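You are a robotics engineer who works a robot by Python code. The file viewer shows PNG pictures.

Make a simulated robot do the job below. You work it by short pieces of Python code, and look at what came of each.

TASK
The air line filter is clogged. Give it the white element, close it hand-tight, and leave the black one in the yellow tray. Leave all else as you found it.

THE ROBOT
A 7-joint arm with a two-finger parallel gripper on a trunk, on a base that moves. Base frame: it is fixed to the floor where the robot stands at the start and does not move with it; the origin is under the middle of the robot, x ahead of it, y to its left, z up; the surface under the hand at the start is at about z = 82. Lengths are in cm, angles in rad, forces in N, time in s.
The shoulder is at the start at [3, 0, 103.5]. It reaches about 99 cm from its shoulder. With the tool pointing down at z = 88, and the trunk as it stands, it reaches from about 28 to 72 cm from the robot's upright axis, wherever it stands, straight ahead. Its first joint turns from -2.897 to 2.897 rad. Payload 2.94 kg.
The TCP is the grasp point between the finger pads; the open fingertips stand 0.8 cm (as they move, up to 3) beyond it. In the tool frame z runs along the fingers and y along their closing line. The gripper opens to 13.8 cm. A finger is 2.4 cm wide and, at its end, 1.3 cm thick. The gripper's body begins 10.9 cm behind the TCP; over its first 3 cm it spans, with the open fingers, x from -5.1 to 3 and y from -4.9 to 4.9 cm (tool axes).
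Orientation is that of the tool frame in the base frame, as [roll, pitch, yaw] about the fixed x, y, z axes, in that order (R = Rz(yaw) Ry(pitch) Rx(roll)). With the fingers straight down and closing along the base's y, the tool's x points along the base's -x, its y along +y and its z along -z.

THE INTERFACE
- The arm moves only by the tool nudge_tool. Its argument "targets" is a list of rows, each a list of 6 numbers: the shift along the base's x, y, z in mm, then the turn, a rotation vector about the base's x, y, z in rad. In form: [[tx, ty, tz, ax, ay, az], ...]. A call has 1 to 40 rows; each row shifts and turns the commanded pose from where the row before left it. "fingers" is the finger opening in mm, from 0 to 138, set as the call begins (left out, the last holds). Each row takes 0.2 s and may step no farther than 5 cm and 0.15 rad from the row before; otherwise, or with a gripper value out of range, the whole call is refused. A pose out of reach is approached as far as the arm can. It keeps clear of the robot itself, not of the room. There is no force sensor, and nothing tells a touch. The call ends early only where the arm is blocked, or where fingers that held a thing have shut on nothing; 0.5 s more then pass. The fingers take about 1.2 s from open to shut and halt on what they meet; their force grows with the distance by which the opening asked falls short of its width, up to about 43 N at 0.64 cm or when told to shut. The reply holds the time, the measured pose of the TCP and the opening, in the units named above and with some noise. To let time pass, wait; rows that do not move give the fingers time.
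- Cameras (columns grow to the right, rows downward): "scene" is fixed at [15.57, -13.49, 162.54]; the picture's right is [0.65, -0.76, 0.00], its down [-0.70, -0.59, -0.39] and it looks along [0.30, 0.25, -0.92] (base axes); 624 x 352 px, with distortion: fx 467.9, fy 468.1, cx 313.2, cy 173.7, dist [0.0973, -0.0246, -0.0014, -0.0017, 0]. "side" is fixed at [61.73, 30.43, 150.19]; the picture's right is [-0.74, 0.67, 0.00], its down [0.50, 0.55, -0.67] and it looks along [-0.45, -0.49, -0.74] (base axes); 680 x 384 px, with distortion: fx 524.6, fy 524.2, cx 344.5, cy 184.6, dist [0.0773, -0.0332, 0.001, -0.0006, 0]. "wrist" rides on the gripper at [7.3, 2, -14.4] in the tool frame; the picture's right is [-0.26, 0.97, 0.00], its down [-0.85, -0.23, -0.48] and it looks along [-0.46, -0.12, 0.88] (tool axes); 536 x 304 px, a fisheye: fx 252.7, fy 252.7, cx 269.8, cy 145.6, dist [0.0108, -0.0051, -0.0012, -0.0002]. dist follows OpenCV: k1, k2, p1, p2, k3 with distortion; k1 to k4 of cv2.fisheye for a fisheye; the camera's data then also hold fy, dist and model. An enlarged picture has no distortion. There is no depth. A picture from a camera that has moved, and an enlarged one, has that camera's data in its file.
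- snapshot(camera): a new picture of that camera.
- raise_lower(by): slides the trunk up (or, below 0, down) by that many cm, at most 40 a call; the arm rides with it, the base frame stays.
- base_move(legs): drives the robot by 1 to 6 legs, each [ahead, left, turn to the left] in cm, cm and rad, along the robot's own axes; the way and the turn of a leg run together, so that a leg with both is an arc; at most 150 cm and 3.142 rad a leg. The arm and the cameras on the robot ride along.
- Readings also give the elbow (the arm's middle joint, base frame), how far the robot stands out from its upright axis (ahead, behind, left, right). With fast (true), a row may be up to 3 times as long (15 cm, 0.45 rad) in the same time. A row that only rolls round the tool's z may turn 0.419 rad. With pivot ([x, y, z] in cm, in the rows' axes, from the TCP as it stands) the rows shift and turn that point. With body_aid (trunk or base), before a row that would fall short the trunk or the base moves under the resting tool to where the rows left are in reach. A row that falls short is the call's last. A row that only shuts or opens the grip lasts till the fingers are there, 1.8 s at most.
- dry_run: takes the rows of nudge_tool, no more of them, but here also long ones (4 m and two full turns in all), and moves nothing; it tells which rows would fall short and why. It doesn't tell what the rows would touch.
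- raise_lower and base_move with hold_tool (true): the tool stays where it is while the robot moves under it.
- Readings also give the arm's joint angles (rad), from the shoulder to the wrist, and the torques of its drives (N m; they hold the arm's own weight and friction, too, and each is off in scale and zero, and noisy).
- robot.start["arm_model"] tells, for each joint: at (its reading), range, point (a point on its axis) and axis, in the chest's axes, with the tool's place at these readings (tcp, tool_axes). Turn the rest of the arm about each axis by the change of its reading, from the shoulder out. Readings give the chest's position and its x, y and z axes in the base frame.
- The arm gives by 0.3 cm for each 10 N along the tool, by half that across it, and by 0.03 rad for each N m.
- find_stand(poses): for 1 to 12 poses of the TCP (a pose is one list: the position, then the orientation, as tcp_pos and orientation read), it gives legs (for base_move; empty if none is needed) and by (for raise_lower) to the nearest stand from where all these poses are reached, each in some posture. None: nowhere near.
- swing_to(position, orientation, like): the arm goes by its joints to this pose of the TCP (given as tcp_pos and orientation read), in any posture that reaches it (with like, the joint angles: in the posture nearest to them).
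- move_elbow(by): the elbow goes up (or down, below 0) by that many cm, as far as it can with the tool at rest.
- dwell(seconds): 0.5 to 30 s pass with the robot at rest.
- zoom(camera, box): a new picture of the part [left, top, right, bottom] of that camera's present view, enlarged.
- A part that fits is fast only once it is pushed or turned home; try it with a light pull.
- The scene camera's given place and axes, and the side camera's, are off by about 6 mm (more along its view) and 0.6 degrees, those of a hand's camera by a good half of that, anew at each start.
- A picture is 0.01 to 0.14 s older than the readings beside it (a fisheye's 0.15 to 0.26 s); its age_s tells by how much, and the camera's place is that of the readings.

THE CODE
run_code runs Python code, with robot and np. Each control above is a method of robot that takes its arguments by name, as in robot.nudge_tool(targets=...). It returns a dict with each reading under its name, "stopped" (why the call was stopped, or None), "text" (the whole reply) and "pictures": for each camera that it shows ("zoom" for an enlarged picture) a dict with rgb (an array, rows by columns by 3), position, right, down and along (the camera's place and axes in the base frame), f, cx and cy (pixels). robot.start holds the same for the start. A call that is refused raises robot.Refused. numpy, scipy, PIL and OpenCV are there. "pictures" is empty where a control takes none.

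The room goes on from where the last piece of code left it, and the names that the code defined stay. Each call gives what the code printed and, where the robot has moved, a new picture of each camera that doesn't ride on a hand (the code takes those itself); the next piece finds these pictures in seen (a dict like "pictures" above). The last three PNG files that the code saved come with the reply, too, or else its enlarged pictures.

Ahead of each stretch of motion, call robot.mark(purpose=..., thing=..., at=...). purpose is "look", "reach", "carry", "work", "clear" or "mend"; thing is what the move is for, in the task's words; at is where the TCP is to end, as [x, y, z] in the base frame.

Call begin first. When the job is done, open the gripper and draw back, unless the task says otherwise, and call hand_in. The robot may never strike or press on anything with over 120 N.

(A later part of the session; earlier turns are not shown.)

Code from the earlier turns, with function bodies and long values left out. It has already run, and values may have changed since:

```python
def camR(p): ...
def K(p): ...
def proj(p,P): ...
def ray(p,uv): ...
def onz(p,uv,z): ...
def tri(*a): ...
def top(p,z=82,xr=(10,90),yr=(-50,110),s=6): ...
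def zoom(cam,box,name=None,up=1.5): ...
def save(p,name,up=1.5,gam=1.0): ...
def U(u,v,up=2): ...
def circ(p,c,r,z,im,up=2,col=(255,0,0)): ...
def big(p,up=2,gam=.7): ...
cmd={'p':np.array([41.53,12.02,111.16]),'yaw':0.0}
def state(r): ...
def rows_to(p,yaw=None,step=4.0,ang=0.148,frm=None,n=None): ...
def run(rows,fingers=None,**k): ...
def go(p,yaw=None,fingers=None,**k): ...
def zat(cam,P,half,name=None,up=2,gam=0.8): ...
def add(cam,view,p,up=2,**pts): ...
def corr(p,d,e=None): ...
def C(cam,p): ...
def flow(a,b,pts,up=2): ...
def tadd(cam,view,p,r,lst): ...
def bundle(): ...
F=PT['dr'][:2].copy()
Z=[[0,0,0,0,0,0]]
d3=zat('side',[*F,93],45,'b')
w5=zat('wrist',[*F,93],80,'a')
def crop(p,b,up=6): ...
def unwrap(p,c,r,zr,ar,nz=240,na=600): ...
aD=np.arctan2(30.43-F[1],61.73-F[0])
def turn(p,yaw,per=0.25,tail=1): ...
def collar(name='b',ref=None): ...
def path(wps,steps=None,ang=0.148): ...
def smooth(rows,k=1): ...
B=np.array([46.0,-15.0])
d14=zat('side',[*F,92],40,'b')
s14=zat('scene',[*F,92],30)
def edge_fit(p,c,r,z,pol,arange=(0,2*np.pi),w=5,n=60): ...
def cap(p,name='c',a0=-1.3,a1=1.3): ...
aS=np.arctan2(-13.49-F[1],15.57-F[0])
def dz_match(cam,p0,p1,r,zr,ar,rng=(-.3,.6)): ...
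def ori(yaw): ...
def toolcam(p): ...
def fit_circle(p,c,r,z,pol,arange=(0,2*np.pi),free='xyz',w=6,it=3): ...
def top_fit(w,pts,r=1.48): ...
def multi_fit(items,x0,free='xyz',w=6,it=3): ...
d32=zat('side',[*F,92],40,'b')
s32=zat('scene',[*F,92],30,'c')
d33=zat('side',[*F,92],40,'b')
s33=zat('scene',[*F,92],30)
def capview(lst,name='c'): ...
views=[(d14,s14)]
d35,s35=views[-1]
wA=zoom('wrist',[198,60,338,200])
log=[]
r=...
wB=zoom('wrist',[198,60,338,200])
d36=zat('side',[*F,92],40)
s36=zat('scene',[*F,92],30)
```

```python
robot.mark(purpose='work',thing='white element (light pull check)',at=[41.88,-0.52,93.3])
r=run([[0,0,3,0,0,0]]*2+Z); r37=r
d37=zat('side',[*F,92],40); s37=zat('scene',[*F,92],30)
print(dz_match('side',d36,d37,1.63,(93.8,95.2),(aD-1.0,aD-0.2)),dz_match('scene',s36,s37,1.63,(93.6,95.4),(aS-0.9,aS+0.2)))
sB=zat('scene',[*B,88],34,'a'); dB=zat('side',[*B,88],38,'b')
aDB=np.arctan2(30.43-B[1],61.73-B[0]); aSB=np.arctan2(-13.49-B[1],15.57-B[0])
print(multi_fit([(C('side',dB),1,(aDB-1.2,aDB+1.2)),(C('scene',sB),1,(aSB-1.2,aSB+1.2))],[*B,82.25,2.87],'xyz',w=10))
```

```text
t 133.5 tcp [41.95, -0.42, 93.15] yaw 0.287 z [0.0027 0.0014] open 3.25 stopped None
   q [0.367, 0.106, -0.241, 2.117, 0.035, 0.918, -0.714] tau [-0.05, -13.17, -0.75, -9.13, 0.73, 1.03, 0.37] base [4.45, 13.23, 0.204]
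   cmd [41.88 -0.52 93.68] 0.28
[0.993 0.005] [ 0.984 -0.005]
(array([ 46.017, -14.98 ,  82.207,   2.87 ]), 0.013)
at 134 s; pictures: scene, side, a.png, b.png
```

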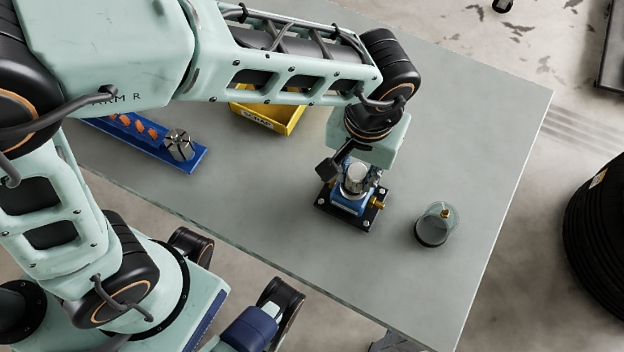

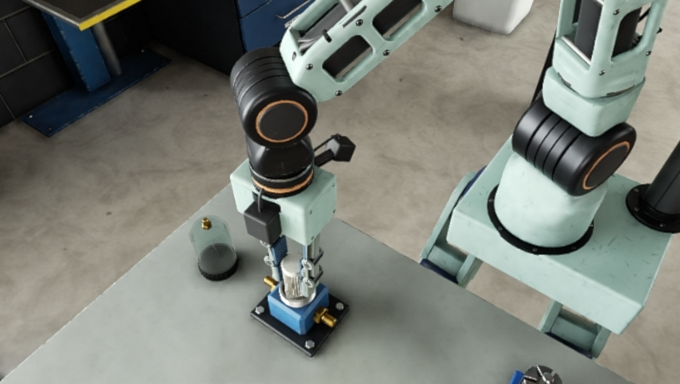

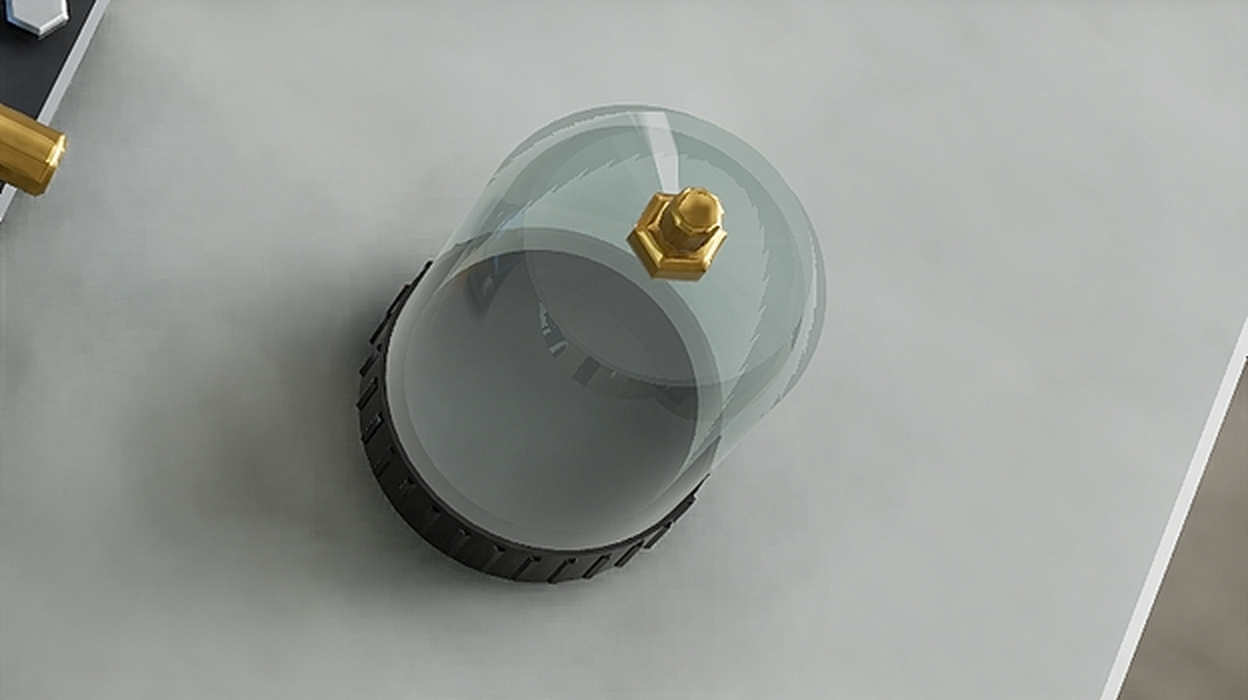

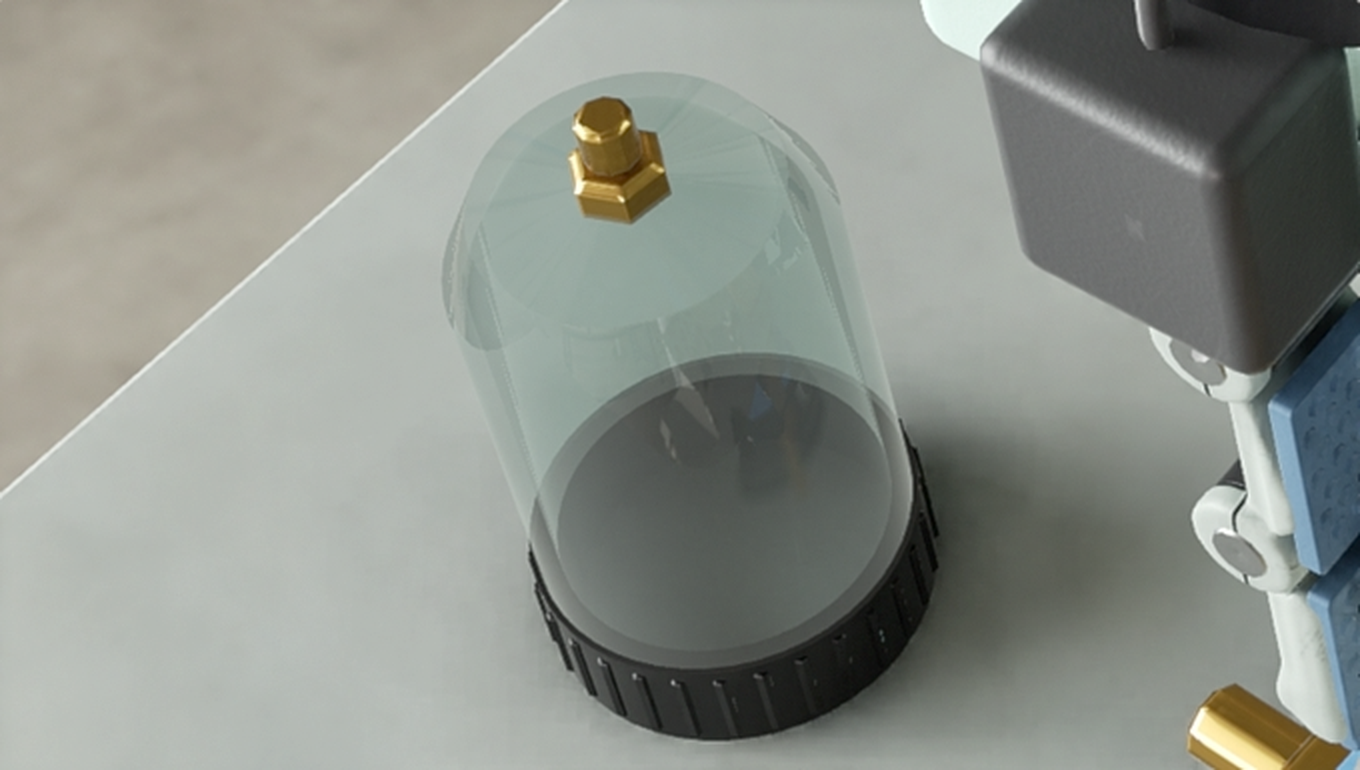

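```python
print(tri((C('scene',sB),U(699,208)),(C('side',dB),U(602,116))))
robot.mark(purpose='clear',thing='white element',at=[41.88,-0.52,99])
r=run([[0,0,-2,0,0,0.01]]+Z,fingers=78)
robot.mark(purpose='reach',thing='air line filter bowl',at=[46.02,-14.98,87.3])
rows=smooth(path([[41.88,-0.52,99.2,0.7],[43.6,-6.5,100.5,1.1],[46.0,-14.9,98.2,1.55],[46.0,-14.9,90.5,2.12],[46.0,-14.9,87.2,2.12]],[2,2.2,3,2,1.7]))
print(robot.dry_run(targets=rows)['text'])
r=run(rows+Z); r38=r
w38=zat('wrist',[*B,87.4],80,'a'); d38=zat('side',[*F,92],40,'b'); s38=zat('scene',[*F,92],30)
```

```text
(array([ 46.01787766, -14.9519862 ,  93.46675993]), [0.04, 0.04])
t 134.4 tcp [41.82, -0.24, 93.52] yaw 0.289 z [-0.0006  0.0056] open 7.77 stopped None
   q [0.367, 0.105, -0.239, 2.11, 0.038, 0.932, -0.717] tau [0.34, -9.23, -1.08, -7.31, 0.12, 0.02, 0.0] base [4.44, 13.24, 0.204]
   cmd [41.88 -0.52 93.48] 0.29
every row is in reach
t 138.2 tcp [45.99, -14.79, 87.22] yaw 2.118 z [-0.0019  0.    ] open 7.77 stopped None
   q [0.768, 0.457, -0.089, 1.813, 0.051, 0.874, -2.794] tau [0.31, -15.51, -1.14, -6.74, 0.1, -0.11, 0.05] base [4.44, 13.23, 0.204]
   cmd [ 46.  -14.9  87.2] 2.12
at 138 s; pictures: scene, side, a.png, b.png
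```

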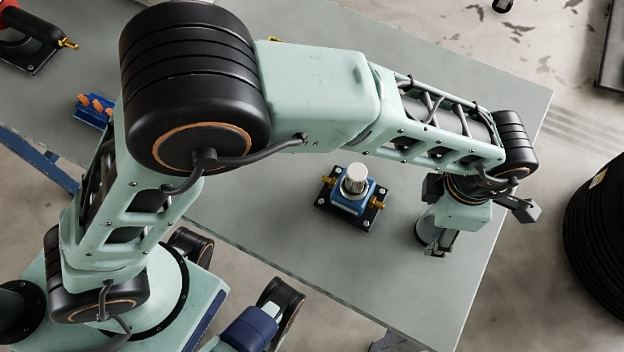

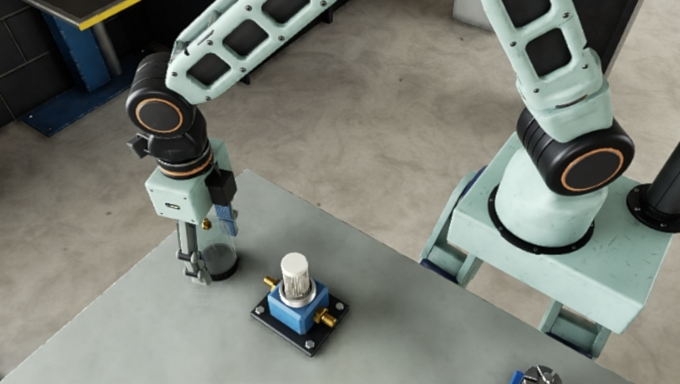

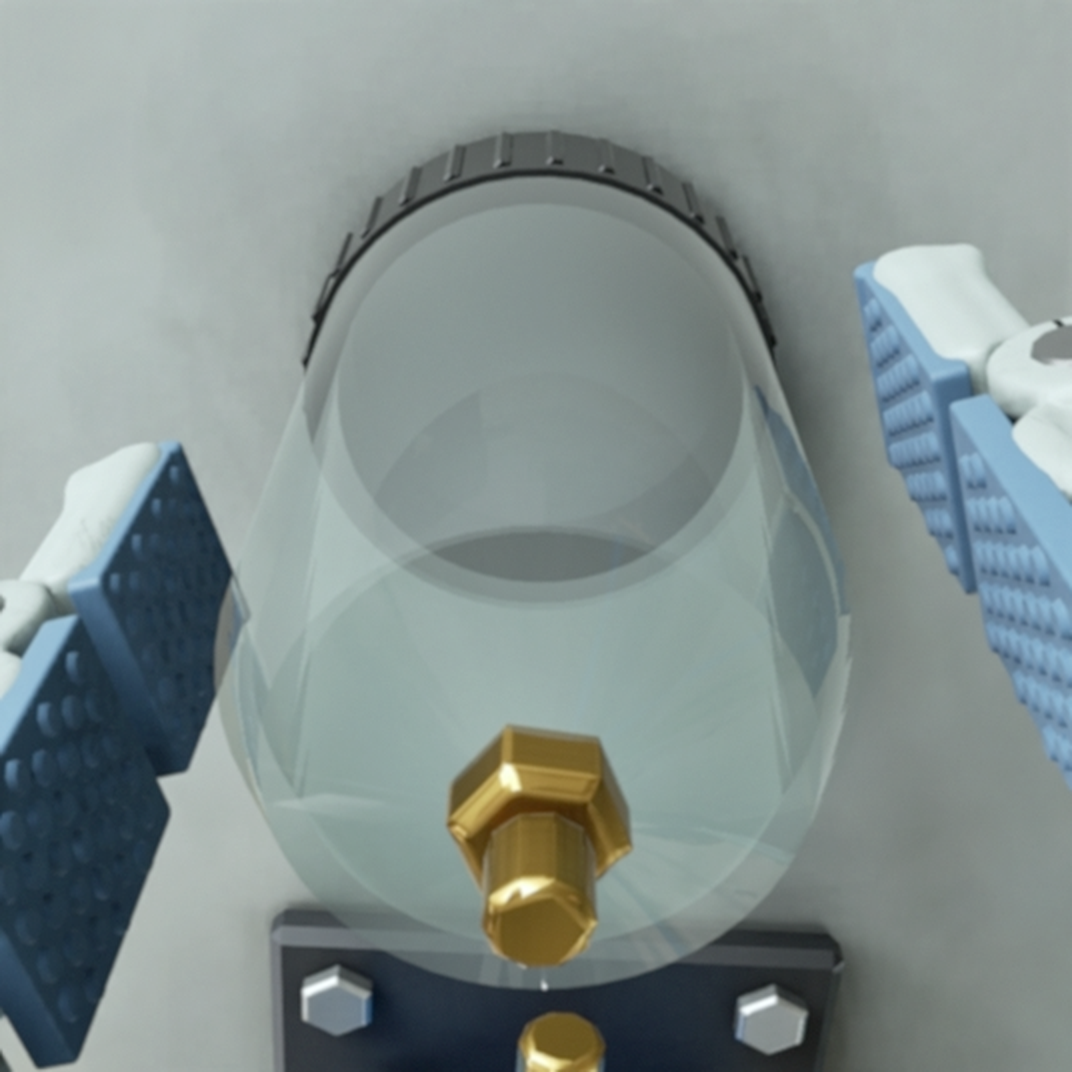

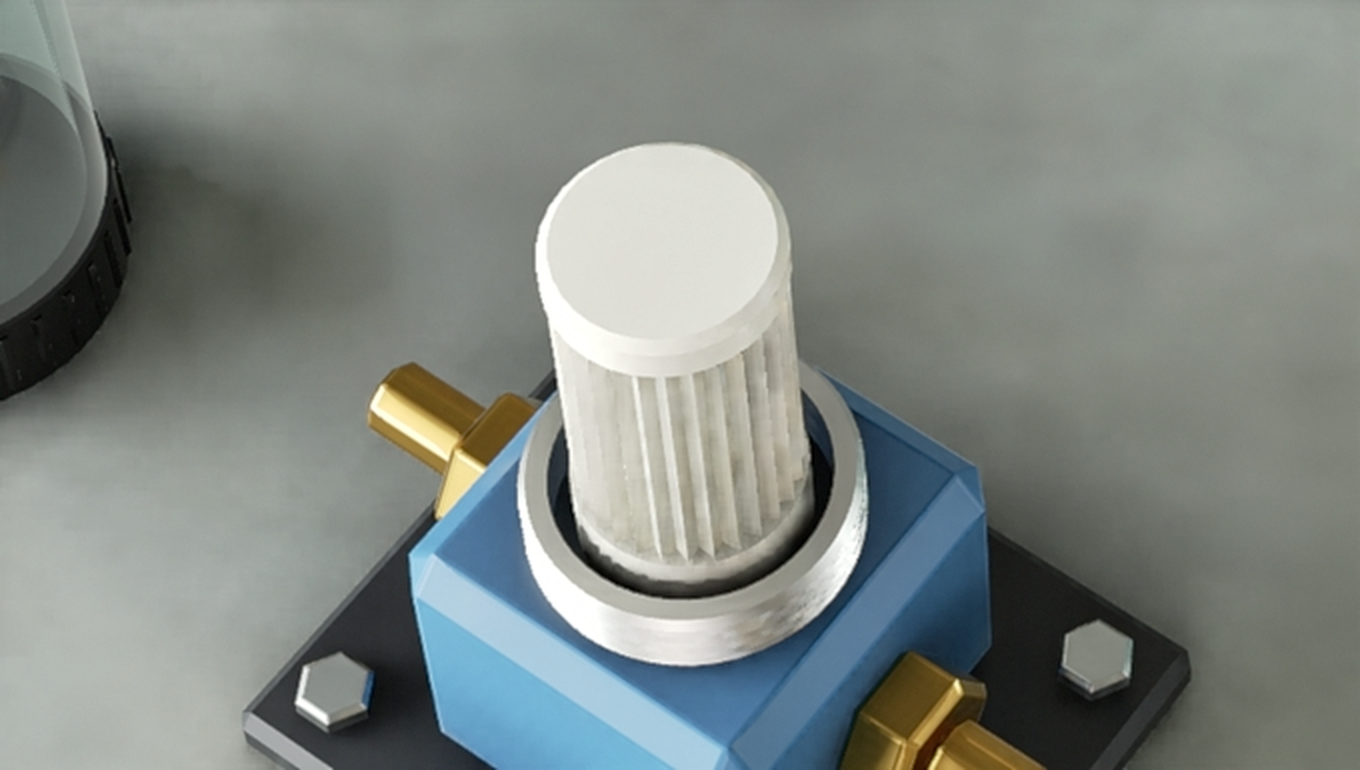

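```python
a,_=multi_fit([(toolcam(w38),1,(-1.0,1.4))],[0,0.15,5.0,2.87],'xy',w=9); print(a, onz(toolcam(w38),U(539,928),-6.25), onz(toolcam(w5),U(528,958),-6.3))
tx=np.array([-np.cos(cmd['yaw']),-np.sin(cmd['yaw'])]); dxy=np.clip(a[0]-0.02,-.3,.3)*tx; print(dxy)
r=run([[*(dxy*10),0,0,0,0]]+Z*4,fingers=0); r39=r
assert 5.3<r['opening']<5.9
robot.mark(purpose='carry',thing='air line filter bowl over the white element',at=[41.88,-0.52,93.3])
rows=smooth(path([[*cmd['p'][:2],89.2],[45.5,-13.5,98,2.15],[43.6,-7,102,2.26],[41.88,-0.55,102,2.4],[41.88,-0.52,98.5],[41.88,-0.52,95.2]],[1,3,3.9,2.3,1.8,1.1]))
r=run(rows+Z*2); r40=r
w40=zat('wrist',[*F,93],80,'a'); d40=zat('side',[*F,93],45,'b'); s40=zat('scene',[*F,92],30,'c')
print(multi_fit([(C('side',d40),1,(aD-1.1,aD+1.1)),(C('scene',s40),1,(aS-1.2,aS+.0))],[*F,90.2,2.87],'xyz',w=10))
```

```text
[0.056 0.091 5.    2.87 ] [ 0.17256963  0.26982569 -6.25      ] [-0.14002421  0.10784314 -6.3       ]
[ 0.01879229 -0.03070586]
t 140.0 tcp [46.04, -14.74, 87.26] yaw 2.118 z [-0.      0.0012] open 5.69 stopped None
   q [0.77, 0.457, -0.087, 1.812, 0.051, 0.876, -2.796] tau [0.05, -15.26, -1.03, -6.95, 0.1, -0.09, 0.01] base [4.44, 13.23, 0.204]
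   cmd [ 46.02 -14.93  87.2 ] 2.12
t 143.9 tcp [42.01, -0.42, 95.36] yaw 2.395 z [-0.0054  0.0001] open 5.69 stopped None
   q [0.613, 0.082, 0.026, 2.077, -0.007, 0.988, -2.777] tau [0.0, -10.23, -0.64, -7.69, 0.07, -0.02, 0.04] base [4.44, 13.24, 0.204]
   cmd [41.88 -0.52 95.2 ] 2.4
(array([42.021, -0.547, 90.311,  2.87 ]), 0.019)
at 144 s; pictures: scene, side, a.png, b.png, c.png
```

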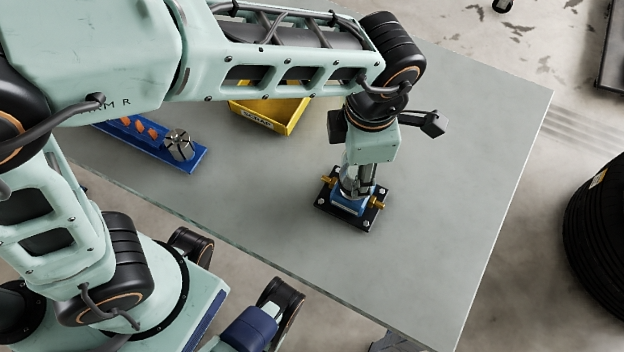

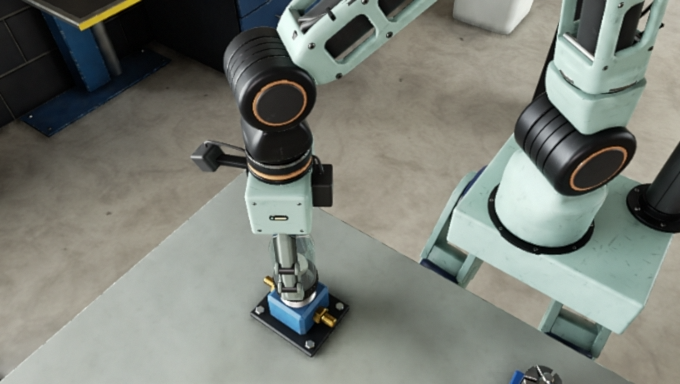

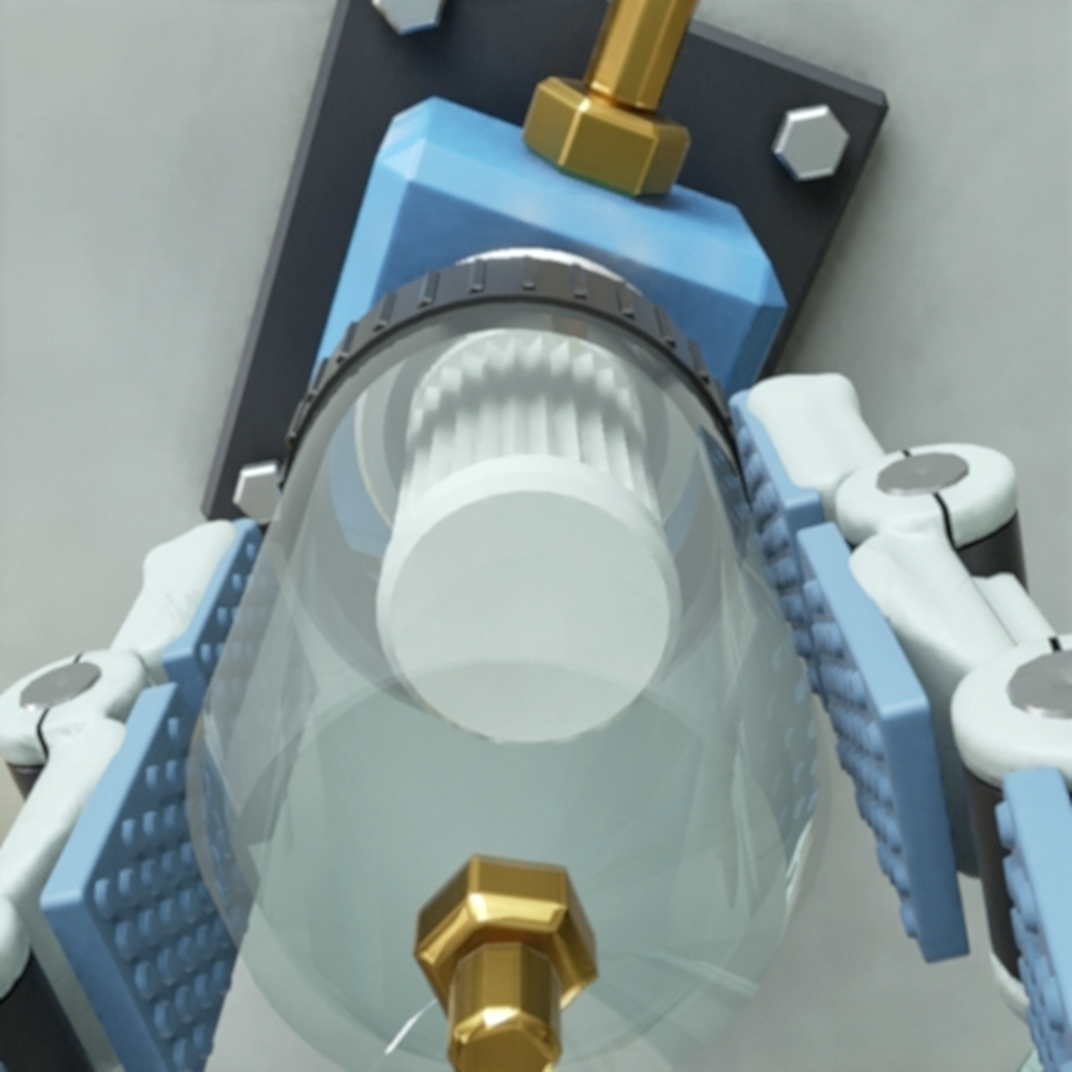

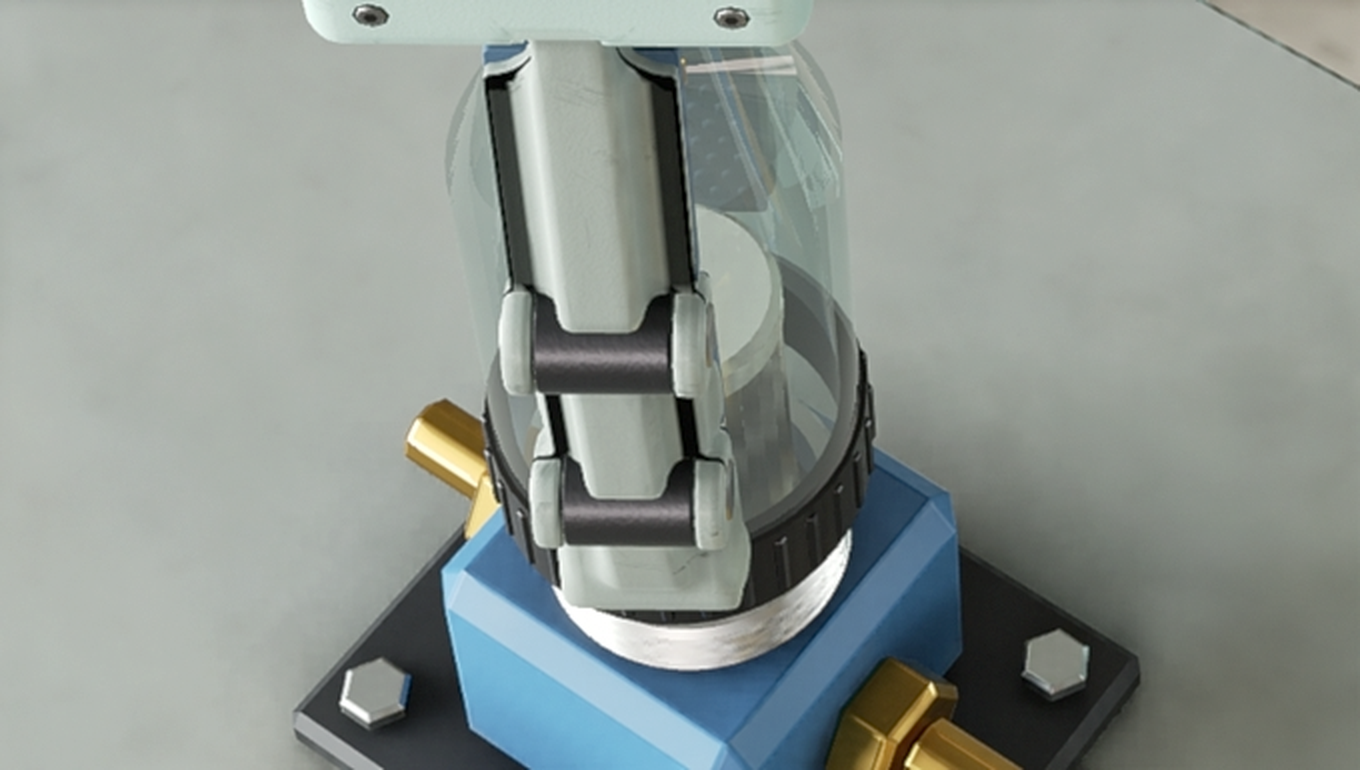

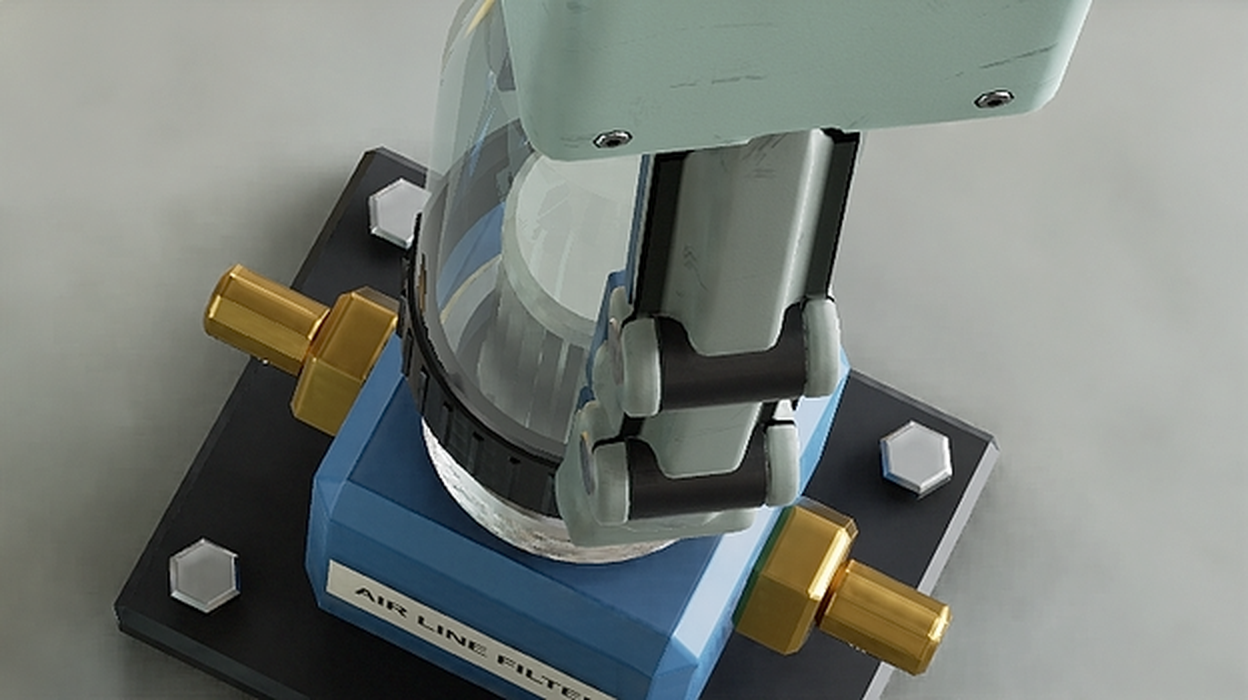

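```python
r=run([[-1.5,-0.7,-4,0,0,0],[0,0,-4,0,0,0],[0,0,-3,0,0,0],[0,0,-3,0,0,0],[0,0,-2.5,0,0,0]]+Z); r41=r
if r['joint torques'][1]<-8.5:
    r=run([[0,0,-2.5,0,0,0]]*2+Z); r41=r
d41=collar('c'); save(d41,'b',2,.8); s41=zat('scene',[*F,92],30); w41=zat('wrist',[*F,93],80,'a')
print(multi_fit([(C('side',d41),1,(aD-1.1,aD+1.1)),(C('scene',s41),1,(aS-1.2,aS+.0))],[*F,88.35,2.87],'xyz',w=8))
```

```text
t 145.3 tcp [41.89, -0.37, 93.58] yaw 2.395 z [-0.0046 -0.0006] open 5.69 stopped None
   q [0.613, 0.103, 0.026, 2.108, -0.01, 0.934, -2.773] tau [-0.02, -10.41, -0.3, -6.88, 0.34, 0.13, 0.0] base [4.44, 13.23, 0.204]
   cmd [41.73 -0.59 93.55] 2.4
t 146.0 tcp [41.89, -0.43, 93.39] yaw 2.394 z [-0.001 -0.004] open 5.69 stopped None
   q [0.614, 0.105, 0.024, 2.115, -0.009, 0.922, -2.777] tau [-0.54, -7.69, -0.05, -4.84, 0.64, 0.46, -0.02] base [4.45, 13.23, 0.204]
   cmd [41.73 -0.59 93.05] 2.4
[89.89, 89.86, 89.85, 89.85, 90.41, 89.89, 89.94]
[90.78, 90.9, 90.31, 90.27, 90.5, 90.34, 90.39]
(array([41.891, -0.596, 88.32 ,  2.87 ]), 0.012)
at 146 s; pictures: scene, side, c.png, b.png, a.png
```

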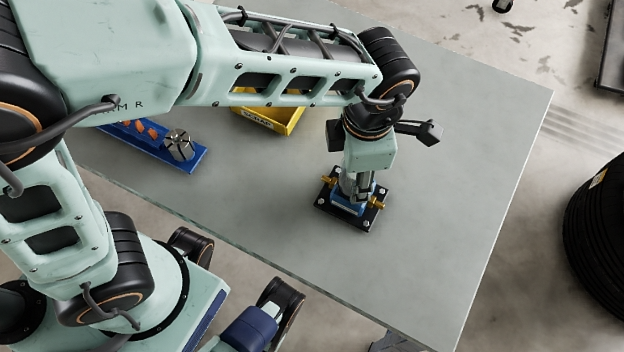

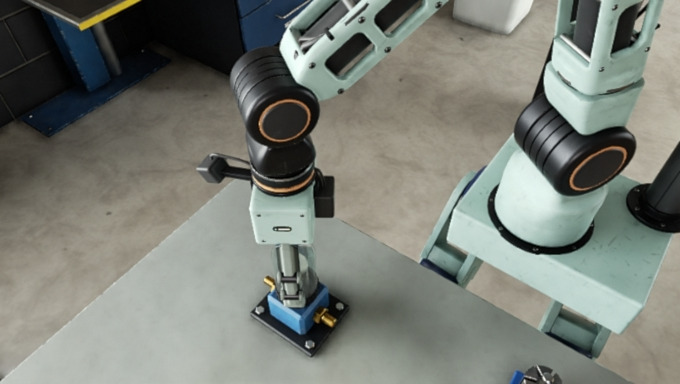

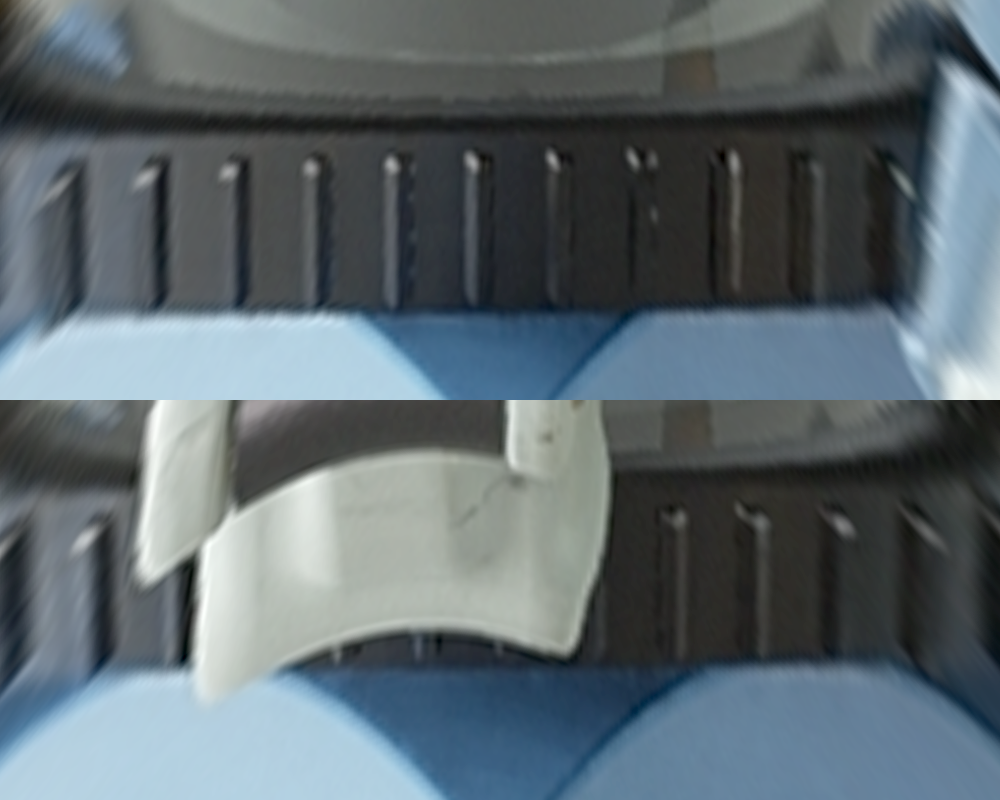

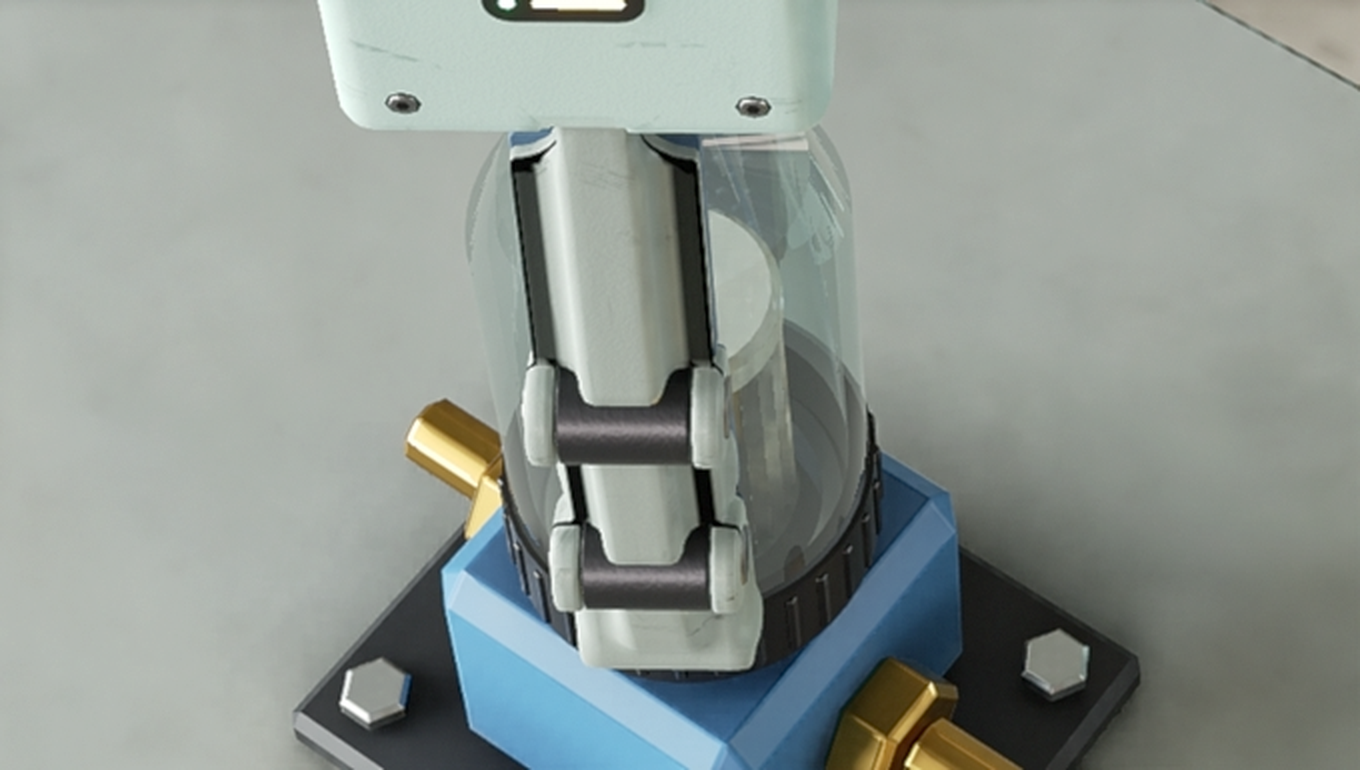

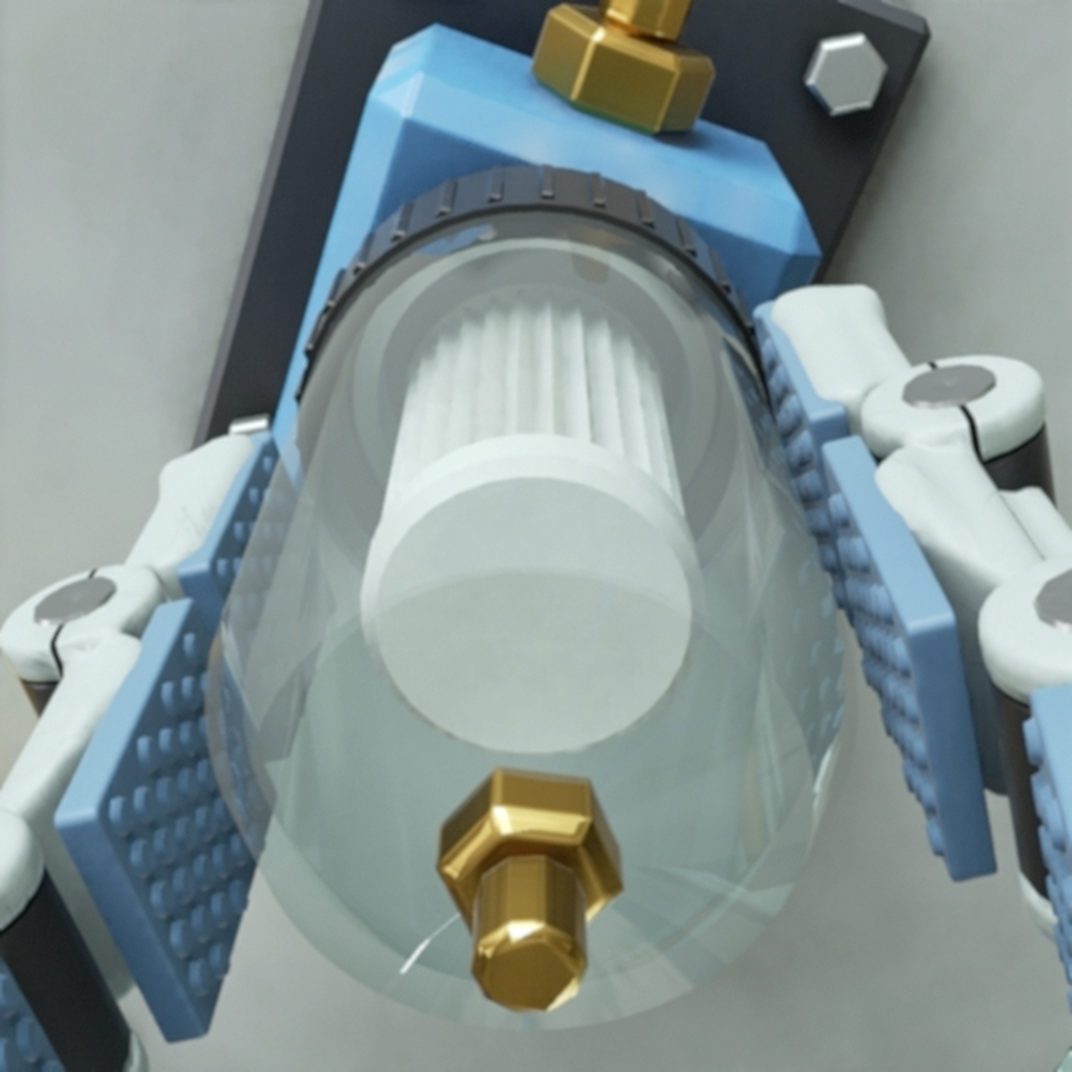

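```python
robot.mark(purpose='work',thing='air line filter bowl (screw on)',at=[41.88,-0.5,93.2])
r=run([[0.3,0.2,0,0,0,-.08],[0.3,0.2,0,0,0,-.16]]+rows_to([41.86,-0.53,92.93],-3.2,ang=.27,frm=dict(p=cmd['p']+[.06,.04,0],yaw=2.16))+Z); r42=r
d42=collar('c')
```

```text
t 150.8 tcp [41.82, -0.44, 93.33] yaw 3.081 z [-0.0012 -0.0025] open 5.69 stopped None
   q [0.209, 0.117, -0.403, 2.115, 0.052, 0.922, 2.761] tau [-1.06, -6.88, 0.02, -4.73, 0.81, 0.1, 0.07] base [4.44, 13.23, 0.204]
   cmd [41.86 -0.53 92.93] -3.2
[89.89, 89.86, 89.85, 89.85, 90.41, 89.89, 89.94]
[90.21, 90.18, 90.16, 90.16, 89.66, 89.86, 90.81]
at 151 s; pictures: scene, side, c.png
```

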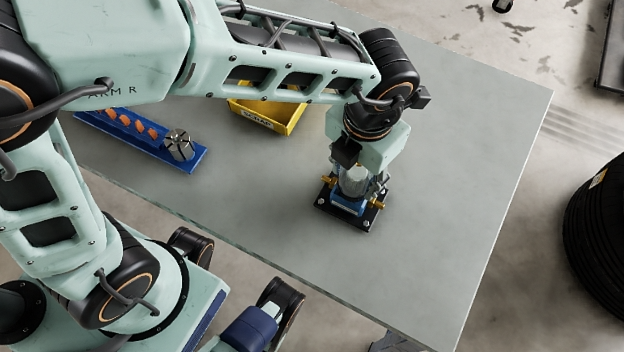

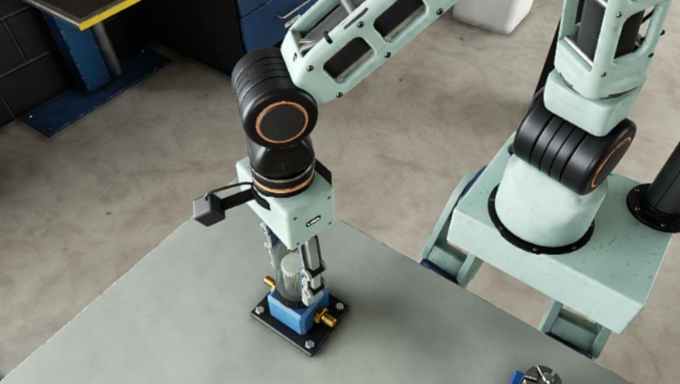

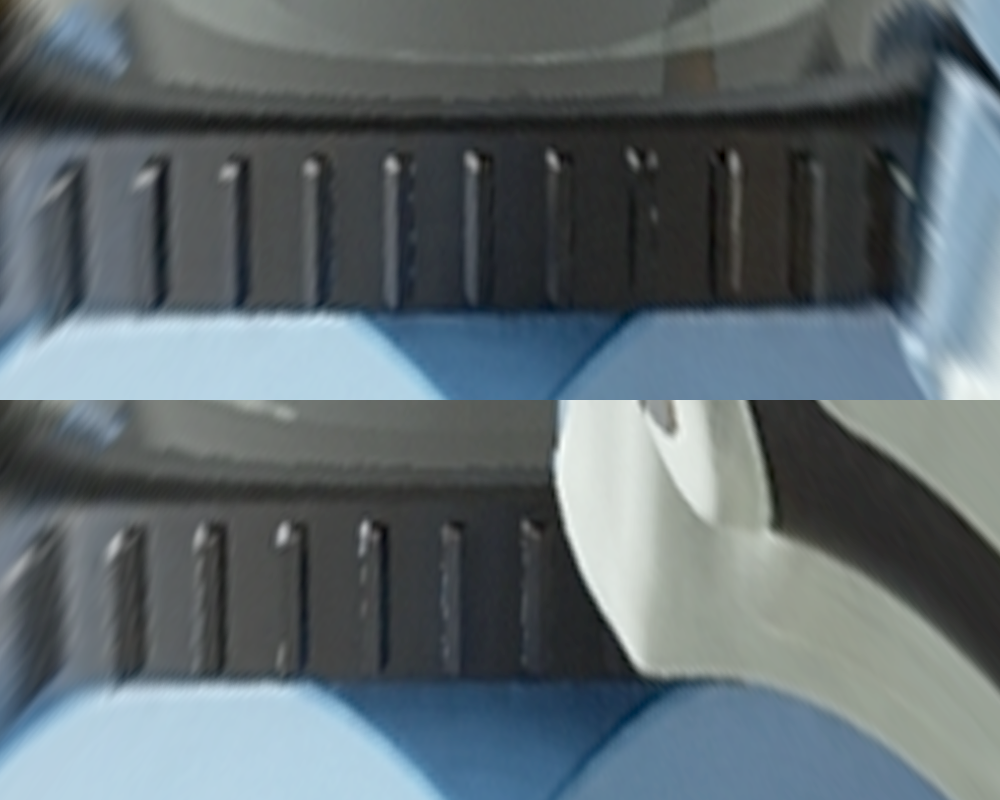

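```python
robot.mark(purpose='work',thing='air line filter bowl (screw on)',at=[41.88,-0.5,92.9])
for k in range(2):
    zc=93.1-0.13*k
    dz=(zc-cmd['p'][2])*10
    r=run([[0,0,dz,0,0,0]]+Z+[[0,-.5/14,0,0,0,0.4]]*14,fingers=71)
    r=run(Z,fingers=0)
    r=turn([41.86,-0.53,zc-0.2],-3.2,per=0.28)
    d43=collar('c')
    if abs(r['joint torques'][6])>0.2: break
```

```text
t 154.4 tcp [41.77, -0.5, 93.12] yaw 2.399 z [-0.0054  0.0015] open 7.06 stopped None
   q [0.572, 0.112, -0.023, 2.114, 0.0, 0.923, -2.793] tau [0.06, -10.38, -0.74, -7.14, 0.1, -0.05, 0.06] base [4.44, 13.23, 0.204]
   cmd [41.86 -0.58 93.1 ] 2.4
t 155.5 tcp [41.81, -0.45, 93.14] yaw 2.397 z [-0.0041  0.003 ] open 5.73 stopped None
   q [0.572, 0.112, -0.023, 2.114, 0.002, 0.923, -2.791] tau [0.19, -9.3, -0.95, -6.44, 0.05, -0.22, -0.01] base [4.44, 13.23, 0.204]
   cmd [41.86 -0.58 93.1 ] 2.4
t 159.9 tcp [41.77, -0.42, 93.03] yaw 3.077 z [-0.0032 -0.0024] open 5.73 stopped None
   q [0.164, 0.122, -0.456, 2.119, 0.063, 0.916, 2.752] tau [-1.06, -7.8, -0.68, -5.21, 0.5, 0.13, 0.07] base [4.44, 13.24, 0.204]
   cmd [41.86 -0.53 92.9 ] -3.2
[89.89, 89.86, 89.85, 89.85, 90.41, 89.89, 89.94]
[90.08, 90.04, 90.03, 90.03, 89.81, 89.66, 90.56]
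t 163.8 tcp [41.73, -0.35, 92.99] yaw 2.399 z [0.0004 0.0004] open 7.14 stopped None
   q [0.541, 0.11, -0.054, 2.121, 0.007, 0.911, -2.8] tau [-0.35, -9.32, -0.51, -7.43, 0.15, 0.01, 0.0] base [4.44, 13.23, 0.204]
   cmd [41.86 -0.58 92.97] 2.4
t 164.9 tcp [41.69, -0.39, 92.99] yaw 2.401 z [-0.0011 -0.0012] open 5.64 stopped None
   q [0.539, 0.11, -0.054, 2.121, 0.005, 0.913, -2.8] tau [0.0, -9.99, -0.61, -7.45, 0.09, -0.1, 0.04] base [4.44, 13.24, 0.204]
   cmd [41.86 -0.58 92.97] 2.4
t 169.3 tcp [41.71, -0.58, 92.94] yaw 3.078 z [-0.0041 -0.0013] open 5.64 stopped None
   q [0.22, 0.12, -0.396, 2.121, 0.054, 0.913, 2.758] tau [-0.95, -9.39, -0.43, -7.46, 0.55, -0.23, -0.01] base [4.44, 13.24, 0.204]
   cmd [41.86 -0.53 92.77] -3.2
[89.89, 89.86, 89.85, 89.85, 90.41, 89.89, 89.94]
[89.94, 90.54, 90.43, 89.9, 89.7, 89.66, 90.76]
at 169 s; pictures: scene, side, c.png
```

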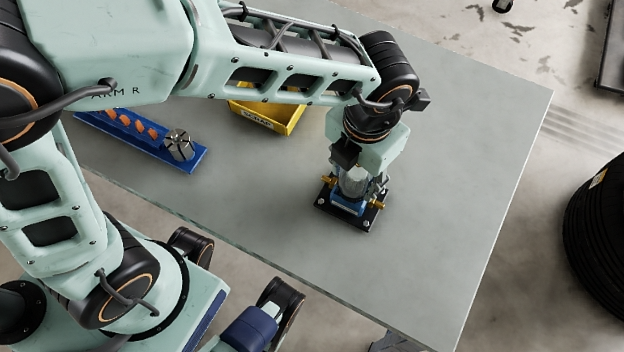

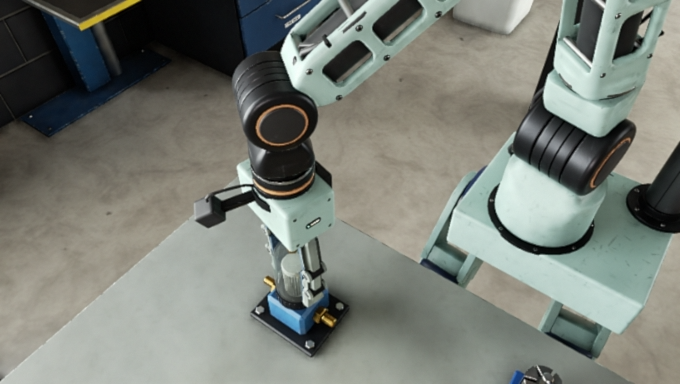

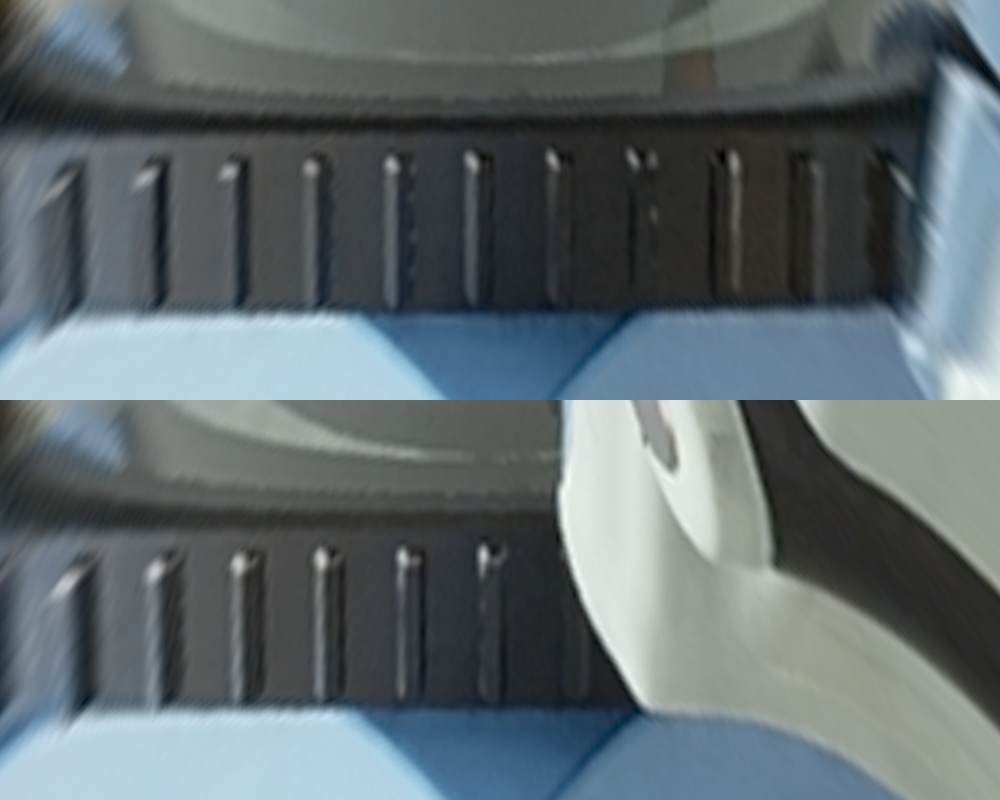

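```python
robot.mark(purpose='work',thing='air line filter bowl (close hand-tight)',at=[41.88,-0.5,92.8])
r=run([[0,0,0.8,0,0,0]]+Z+[[0,-.5/14,0,0,0,0.4]]*14,fingers=71)
r=run(Z,fingers=0)
wA=zoom('wrist',[188,50,348,210])
r=turn([41.86,-0.55,92.75],0.8,per=0.23,tail=0)
log=[]
for k in range(5):
    log.append((round(float(cmd['yaw']),2),r['joint torques'][6]))
    if r['joint torques'][6]>0.7 or k==4: break
    r=run([[0,0,0,0,0,-0.13]])
print(log)
wB=zoom('wrist',[188,50,348,210]); save(np.hstack([wA['rgb'],wB['rgb']]),'a',1.3,1)
d44=collar('c')
print(dz_match('side',d3,d44,2.85,(87.5,90.2),(aD-1.0,aD+0.1),(-.1,.2)))
```

```text
t 173.4 tcp [41.91, -0.37, 92.81] yaw 2.402 z [-0.0011  0.0032] open 7.06 stopped None
   q [0.592, 0.115, -0.002, 2.117, 0.002, 0.911, -2.796] tau [0.19, -10.63, -0.73, -6.88, 0.18, -0.15, 0.0] base [4.44, 13.23, 0.204]
   cmd [41.86 -0.58 92.85] 2.4
t 174.4 tcp [41.86, -0.42, 92.82] yaw 2.400 z [-0.0025  0.0017] open 5.63 stopped None
   q [0.592, 0.115, -0.002, 2.117, 0.0, 0.913, -2.794] tau [-0.84, -10.28, 0.11, -7.7, 0.62, -0.37, 0.0] base [4.44, 13.23, 0.204]
   cmd [41.86 -0.58 92.85] 2.4
t 176.2 tcp [41.89, -0.42, 92.78] yaw 0.800 z [0.0025 0.0017] open 5.63 stopped None
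   q [0.476, 0.113, -0.124, 2.121, 0.019, 0.908, -1.21] tau [-1.58, -9.67, 0.27, -6.62, 1.02, 0.21, 0.09] base [4.44, 13.23, 0.204]
   cmd [41.86 -0.55 92.75] 0.8
t 176.8 tcp [41.89, -0.42, 92.78] yaw 0.672 z [0.0019 0.0008] open 5.63 stopped None
   q [0.468, 0.113, -0.134, 2.121, 0.021, 0.908, -1.086] tau [-1.54, -9.87, 0.39, -6.61, 1.16, 0.19, 0.22] base [4.44, 13.23, 0.204]
   cmd [41.86 -0.55 92.75] 0.67
t 177.4 tcp [41.9, -0.42, 92.78] yaw 0.543 z [0.0029 0.001 ] open 5.63 stopped None
   q [0.457, 0.113, -0.145, 2.122, 0.023, 0.906, -0.956] tau [-0.66, -9.35, -0.37, -6.26, 0.68, 0.52, 0.3] base [4.45, 13.24, 0.204]
   cmd [41.86 -0.55 92.75] 0.54
t 177.9 tcp [42.0, -0.57, 92.68] yaw 0.413 z [-0.0002  0.0005] open 5.63 stopped None
   q [0.449, 0.113, -0.154, 2.122, 0.024, 0.906, -0.831] tau [-0.48, -9.59, -0.72, -6.3, 0.75, 0.5, 0.39] base [4.44, 13.24, 0.204]
   cmd [41.86 -0.55 92.75] 0.41
t 178.4 tcp [41.96, -0.56, 92.75] yaw 0.309 z [ 0.0033 -0.0006] open 5.61 stopped None
   q [0.44, 0.113, -0.161, 2.122, 0.024, 0.904, -0.723] tau [-0.16, -9.67, -1.18, -5.85, 1.13, 0.63, 1.02] base [4.44, 13.23, 0.204]
   cmd [41.86 -0.55 92.75] 0.28
[(0.8, 0.09), (0.67, 0.22), (0.54, 0.3), (0.41, 0.39), (0.28, 1.02)]
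[89.89, 89.86, 89.85, 89.85, 90.41, 89.89, 89.94]
[89.9, 90.49, 90.39, 90.37, 90.41, 90.5, 90.34]
[0.965 0.   ]
at 178 s; pictures: scene, side, a.png, c.png
```

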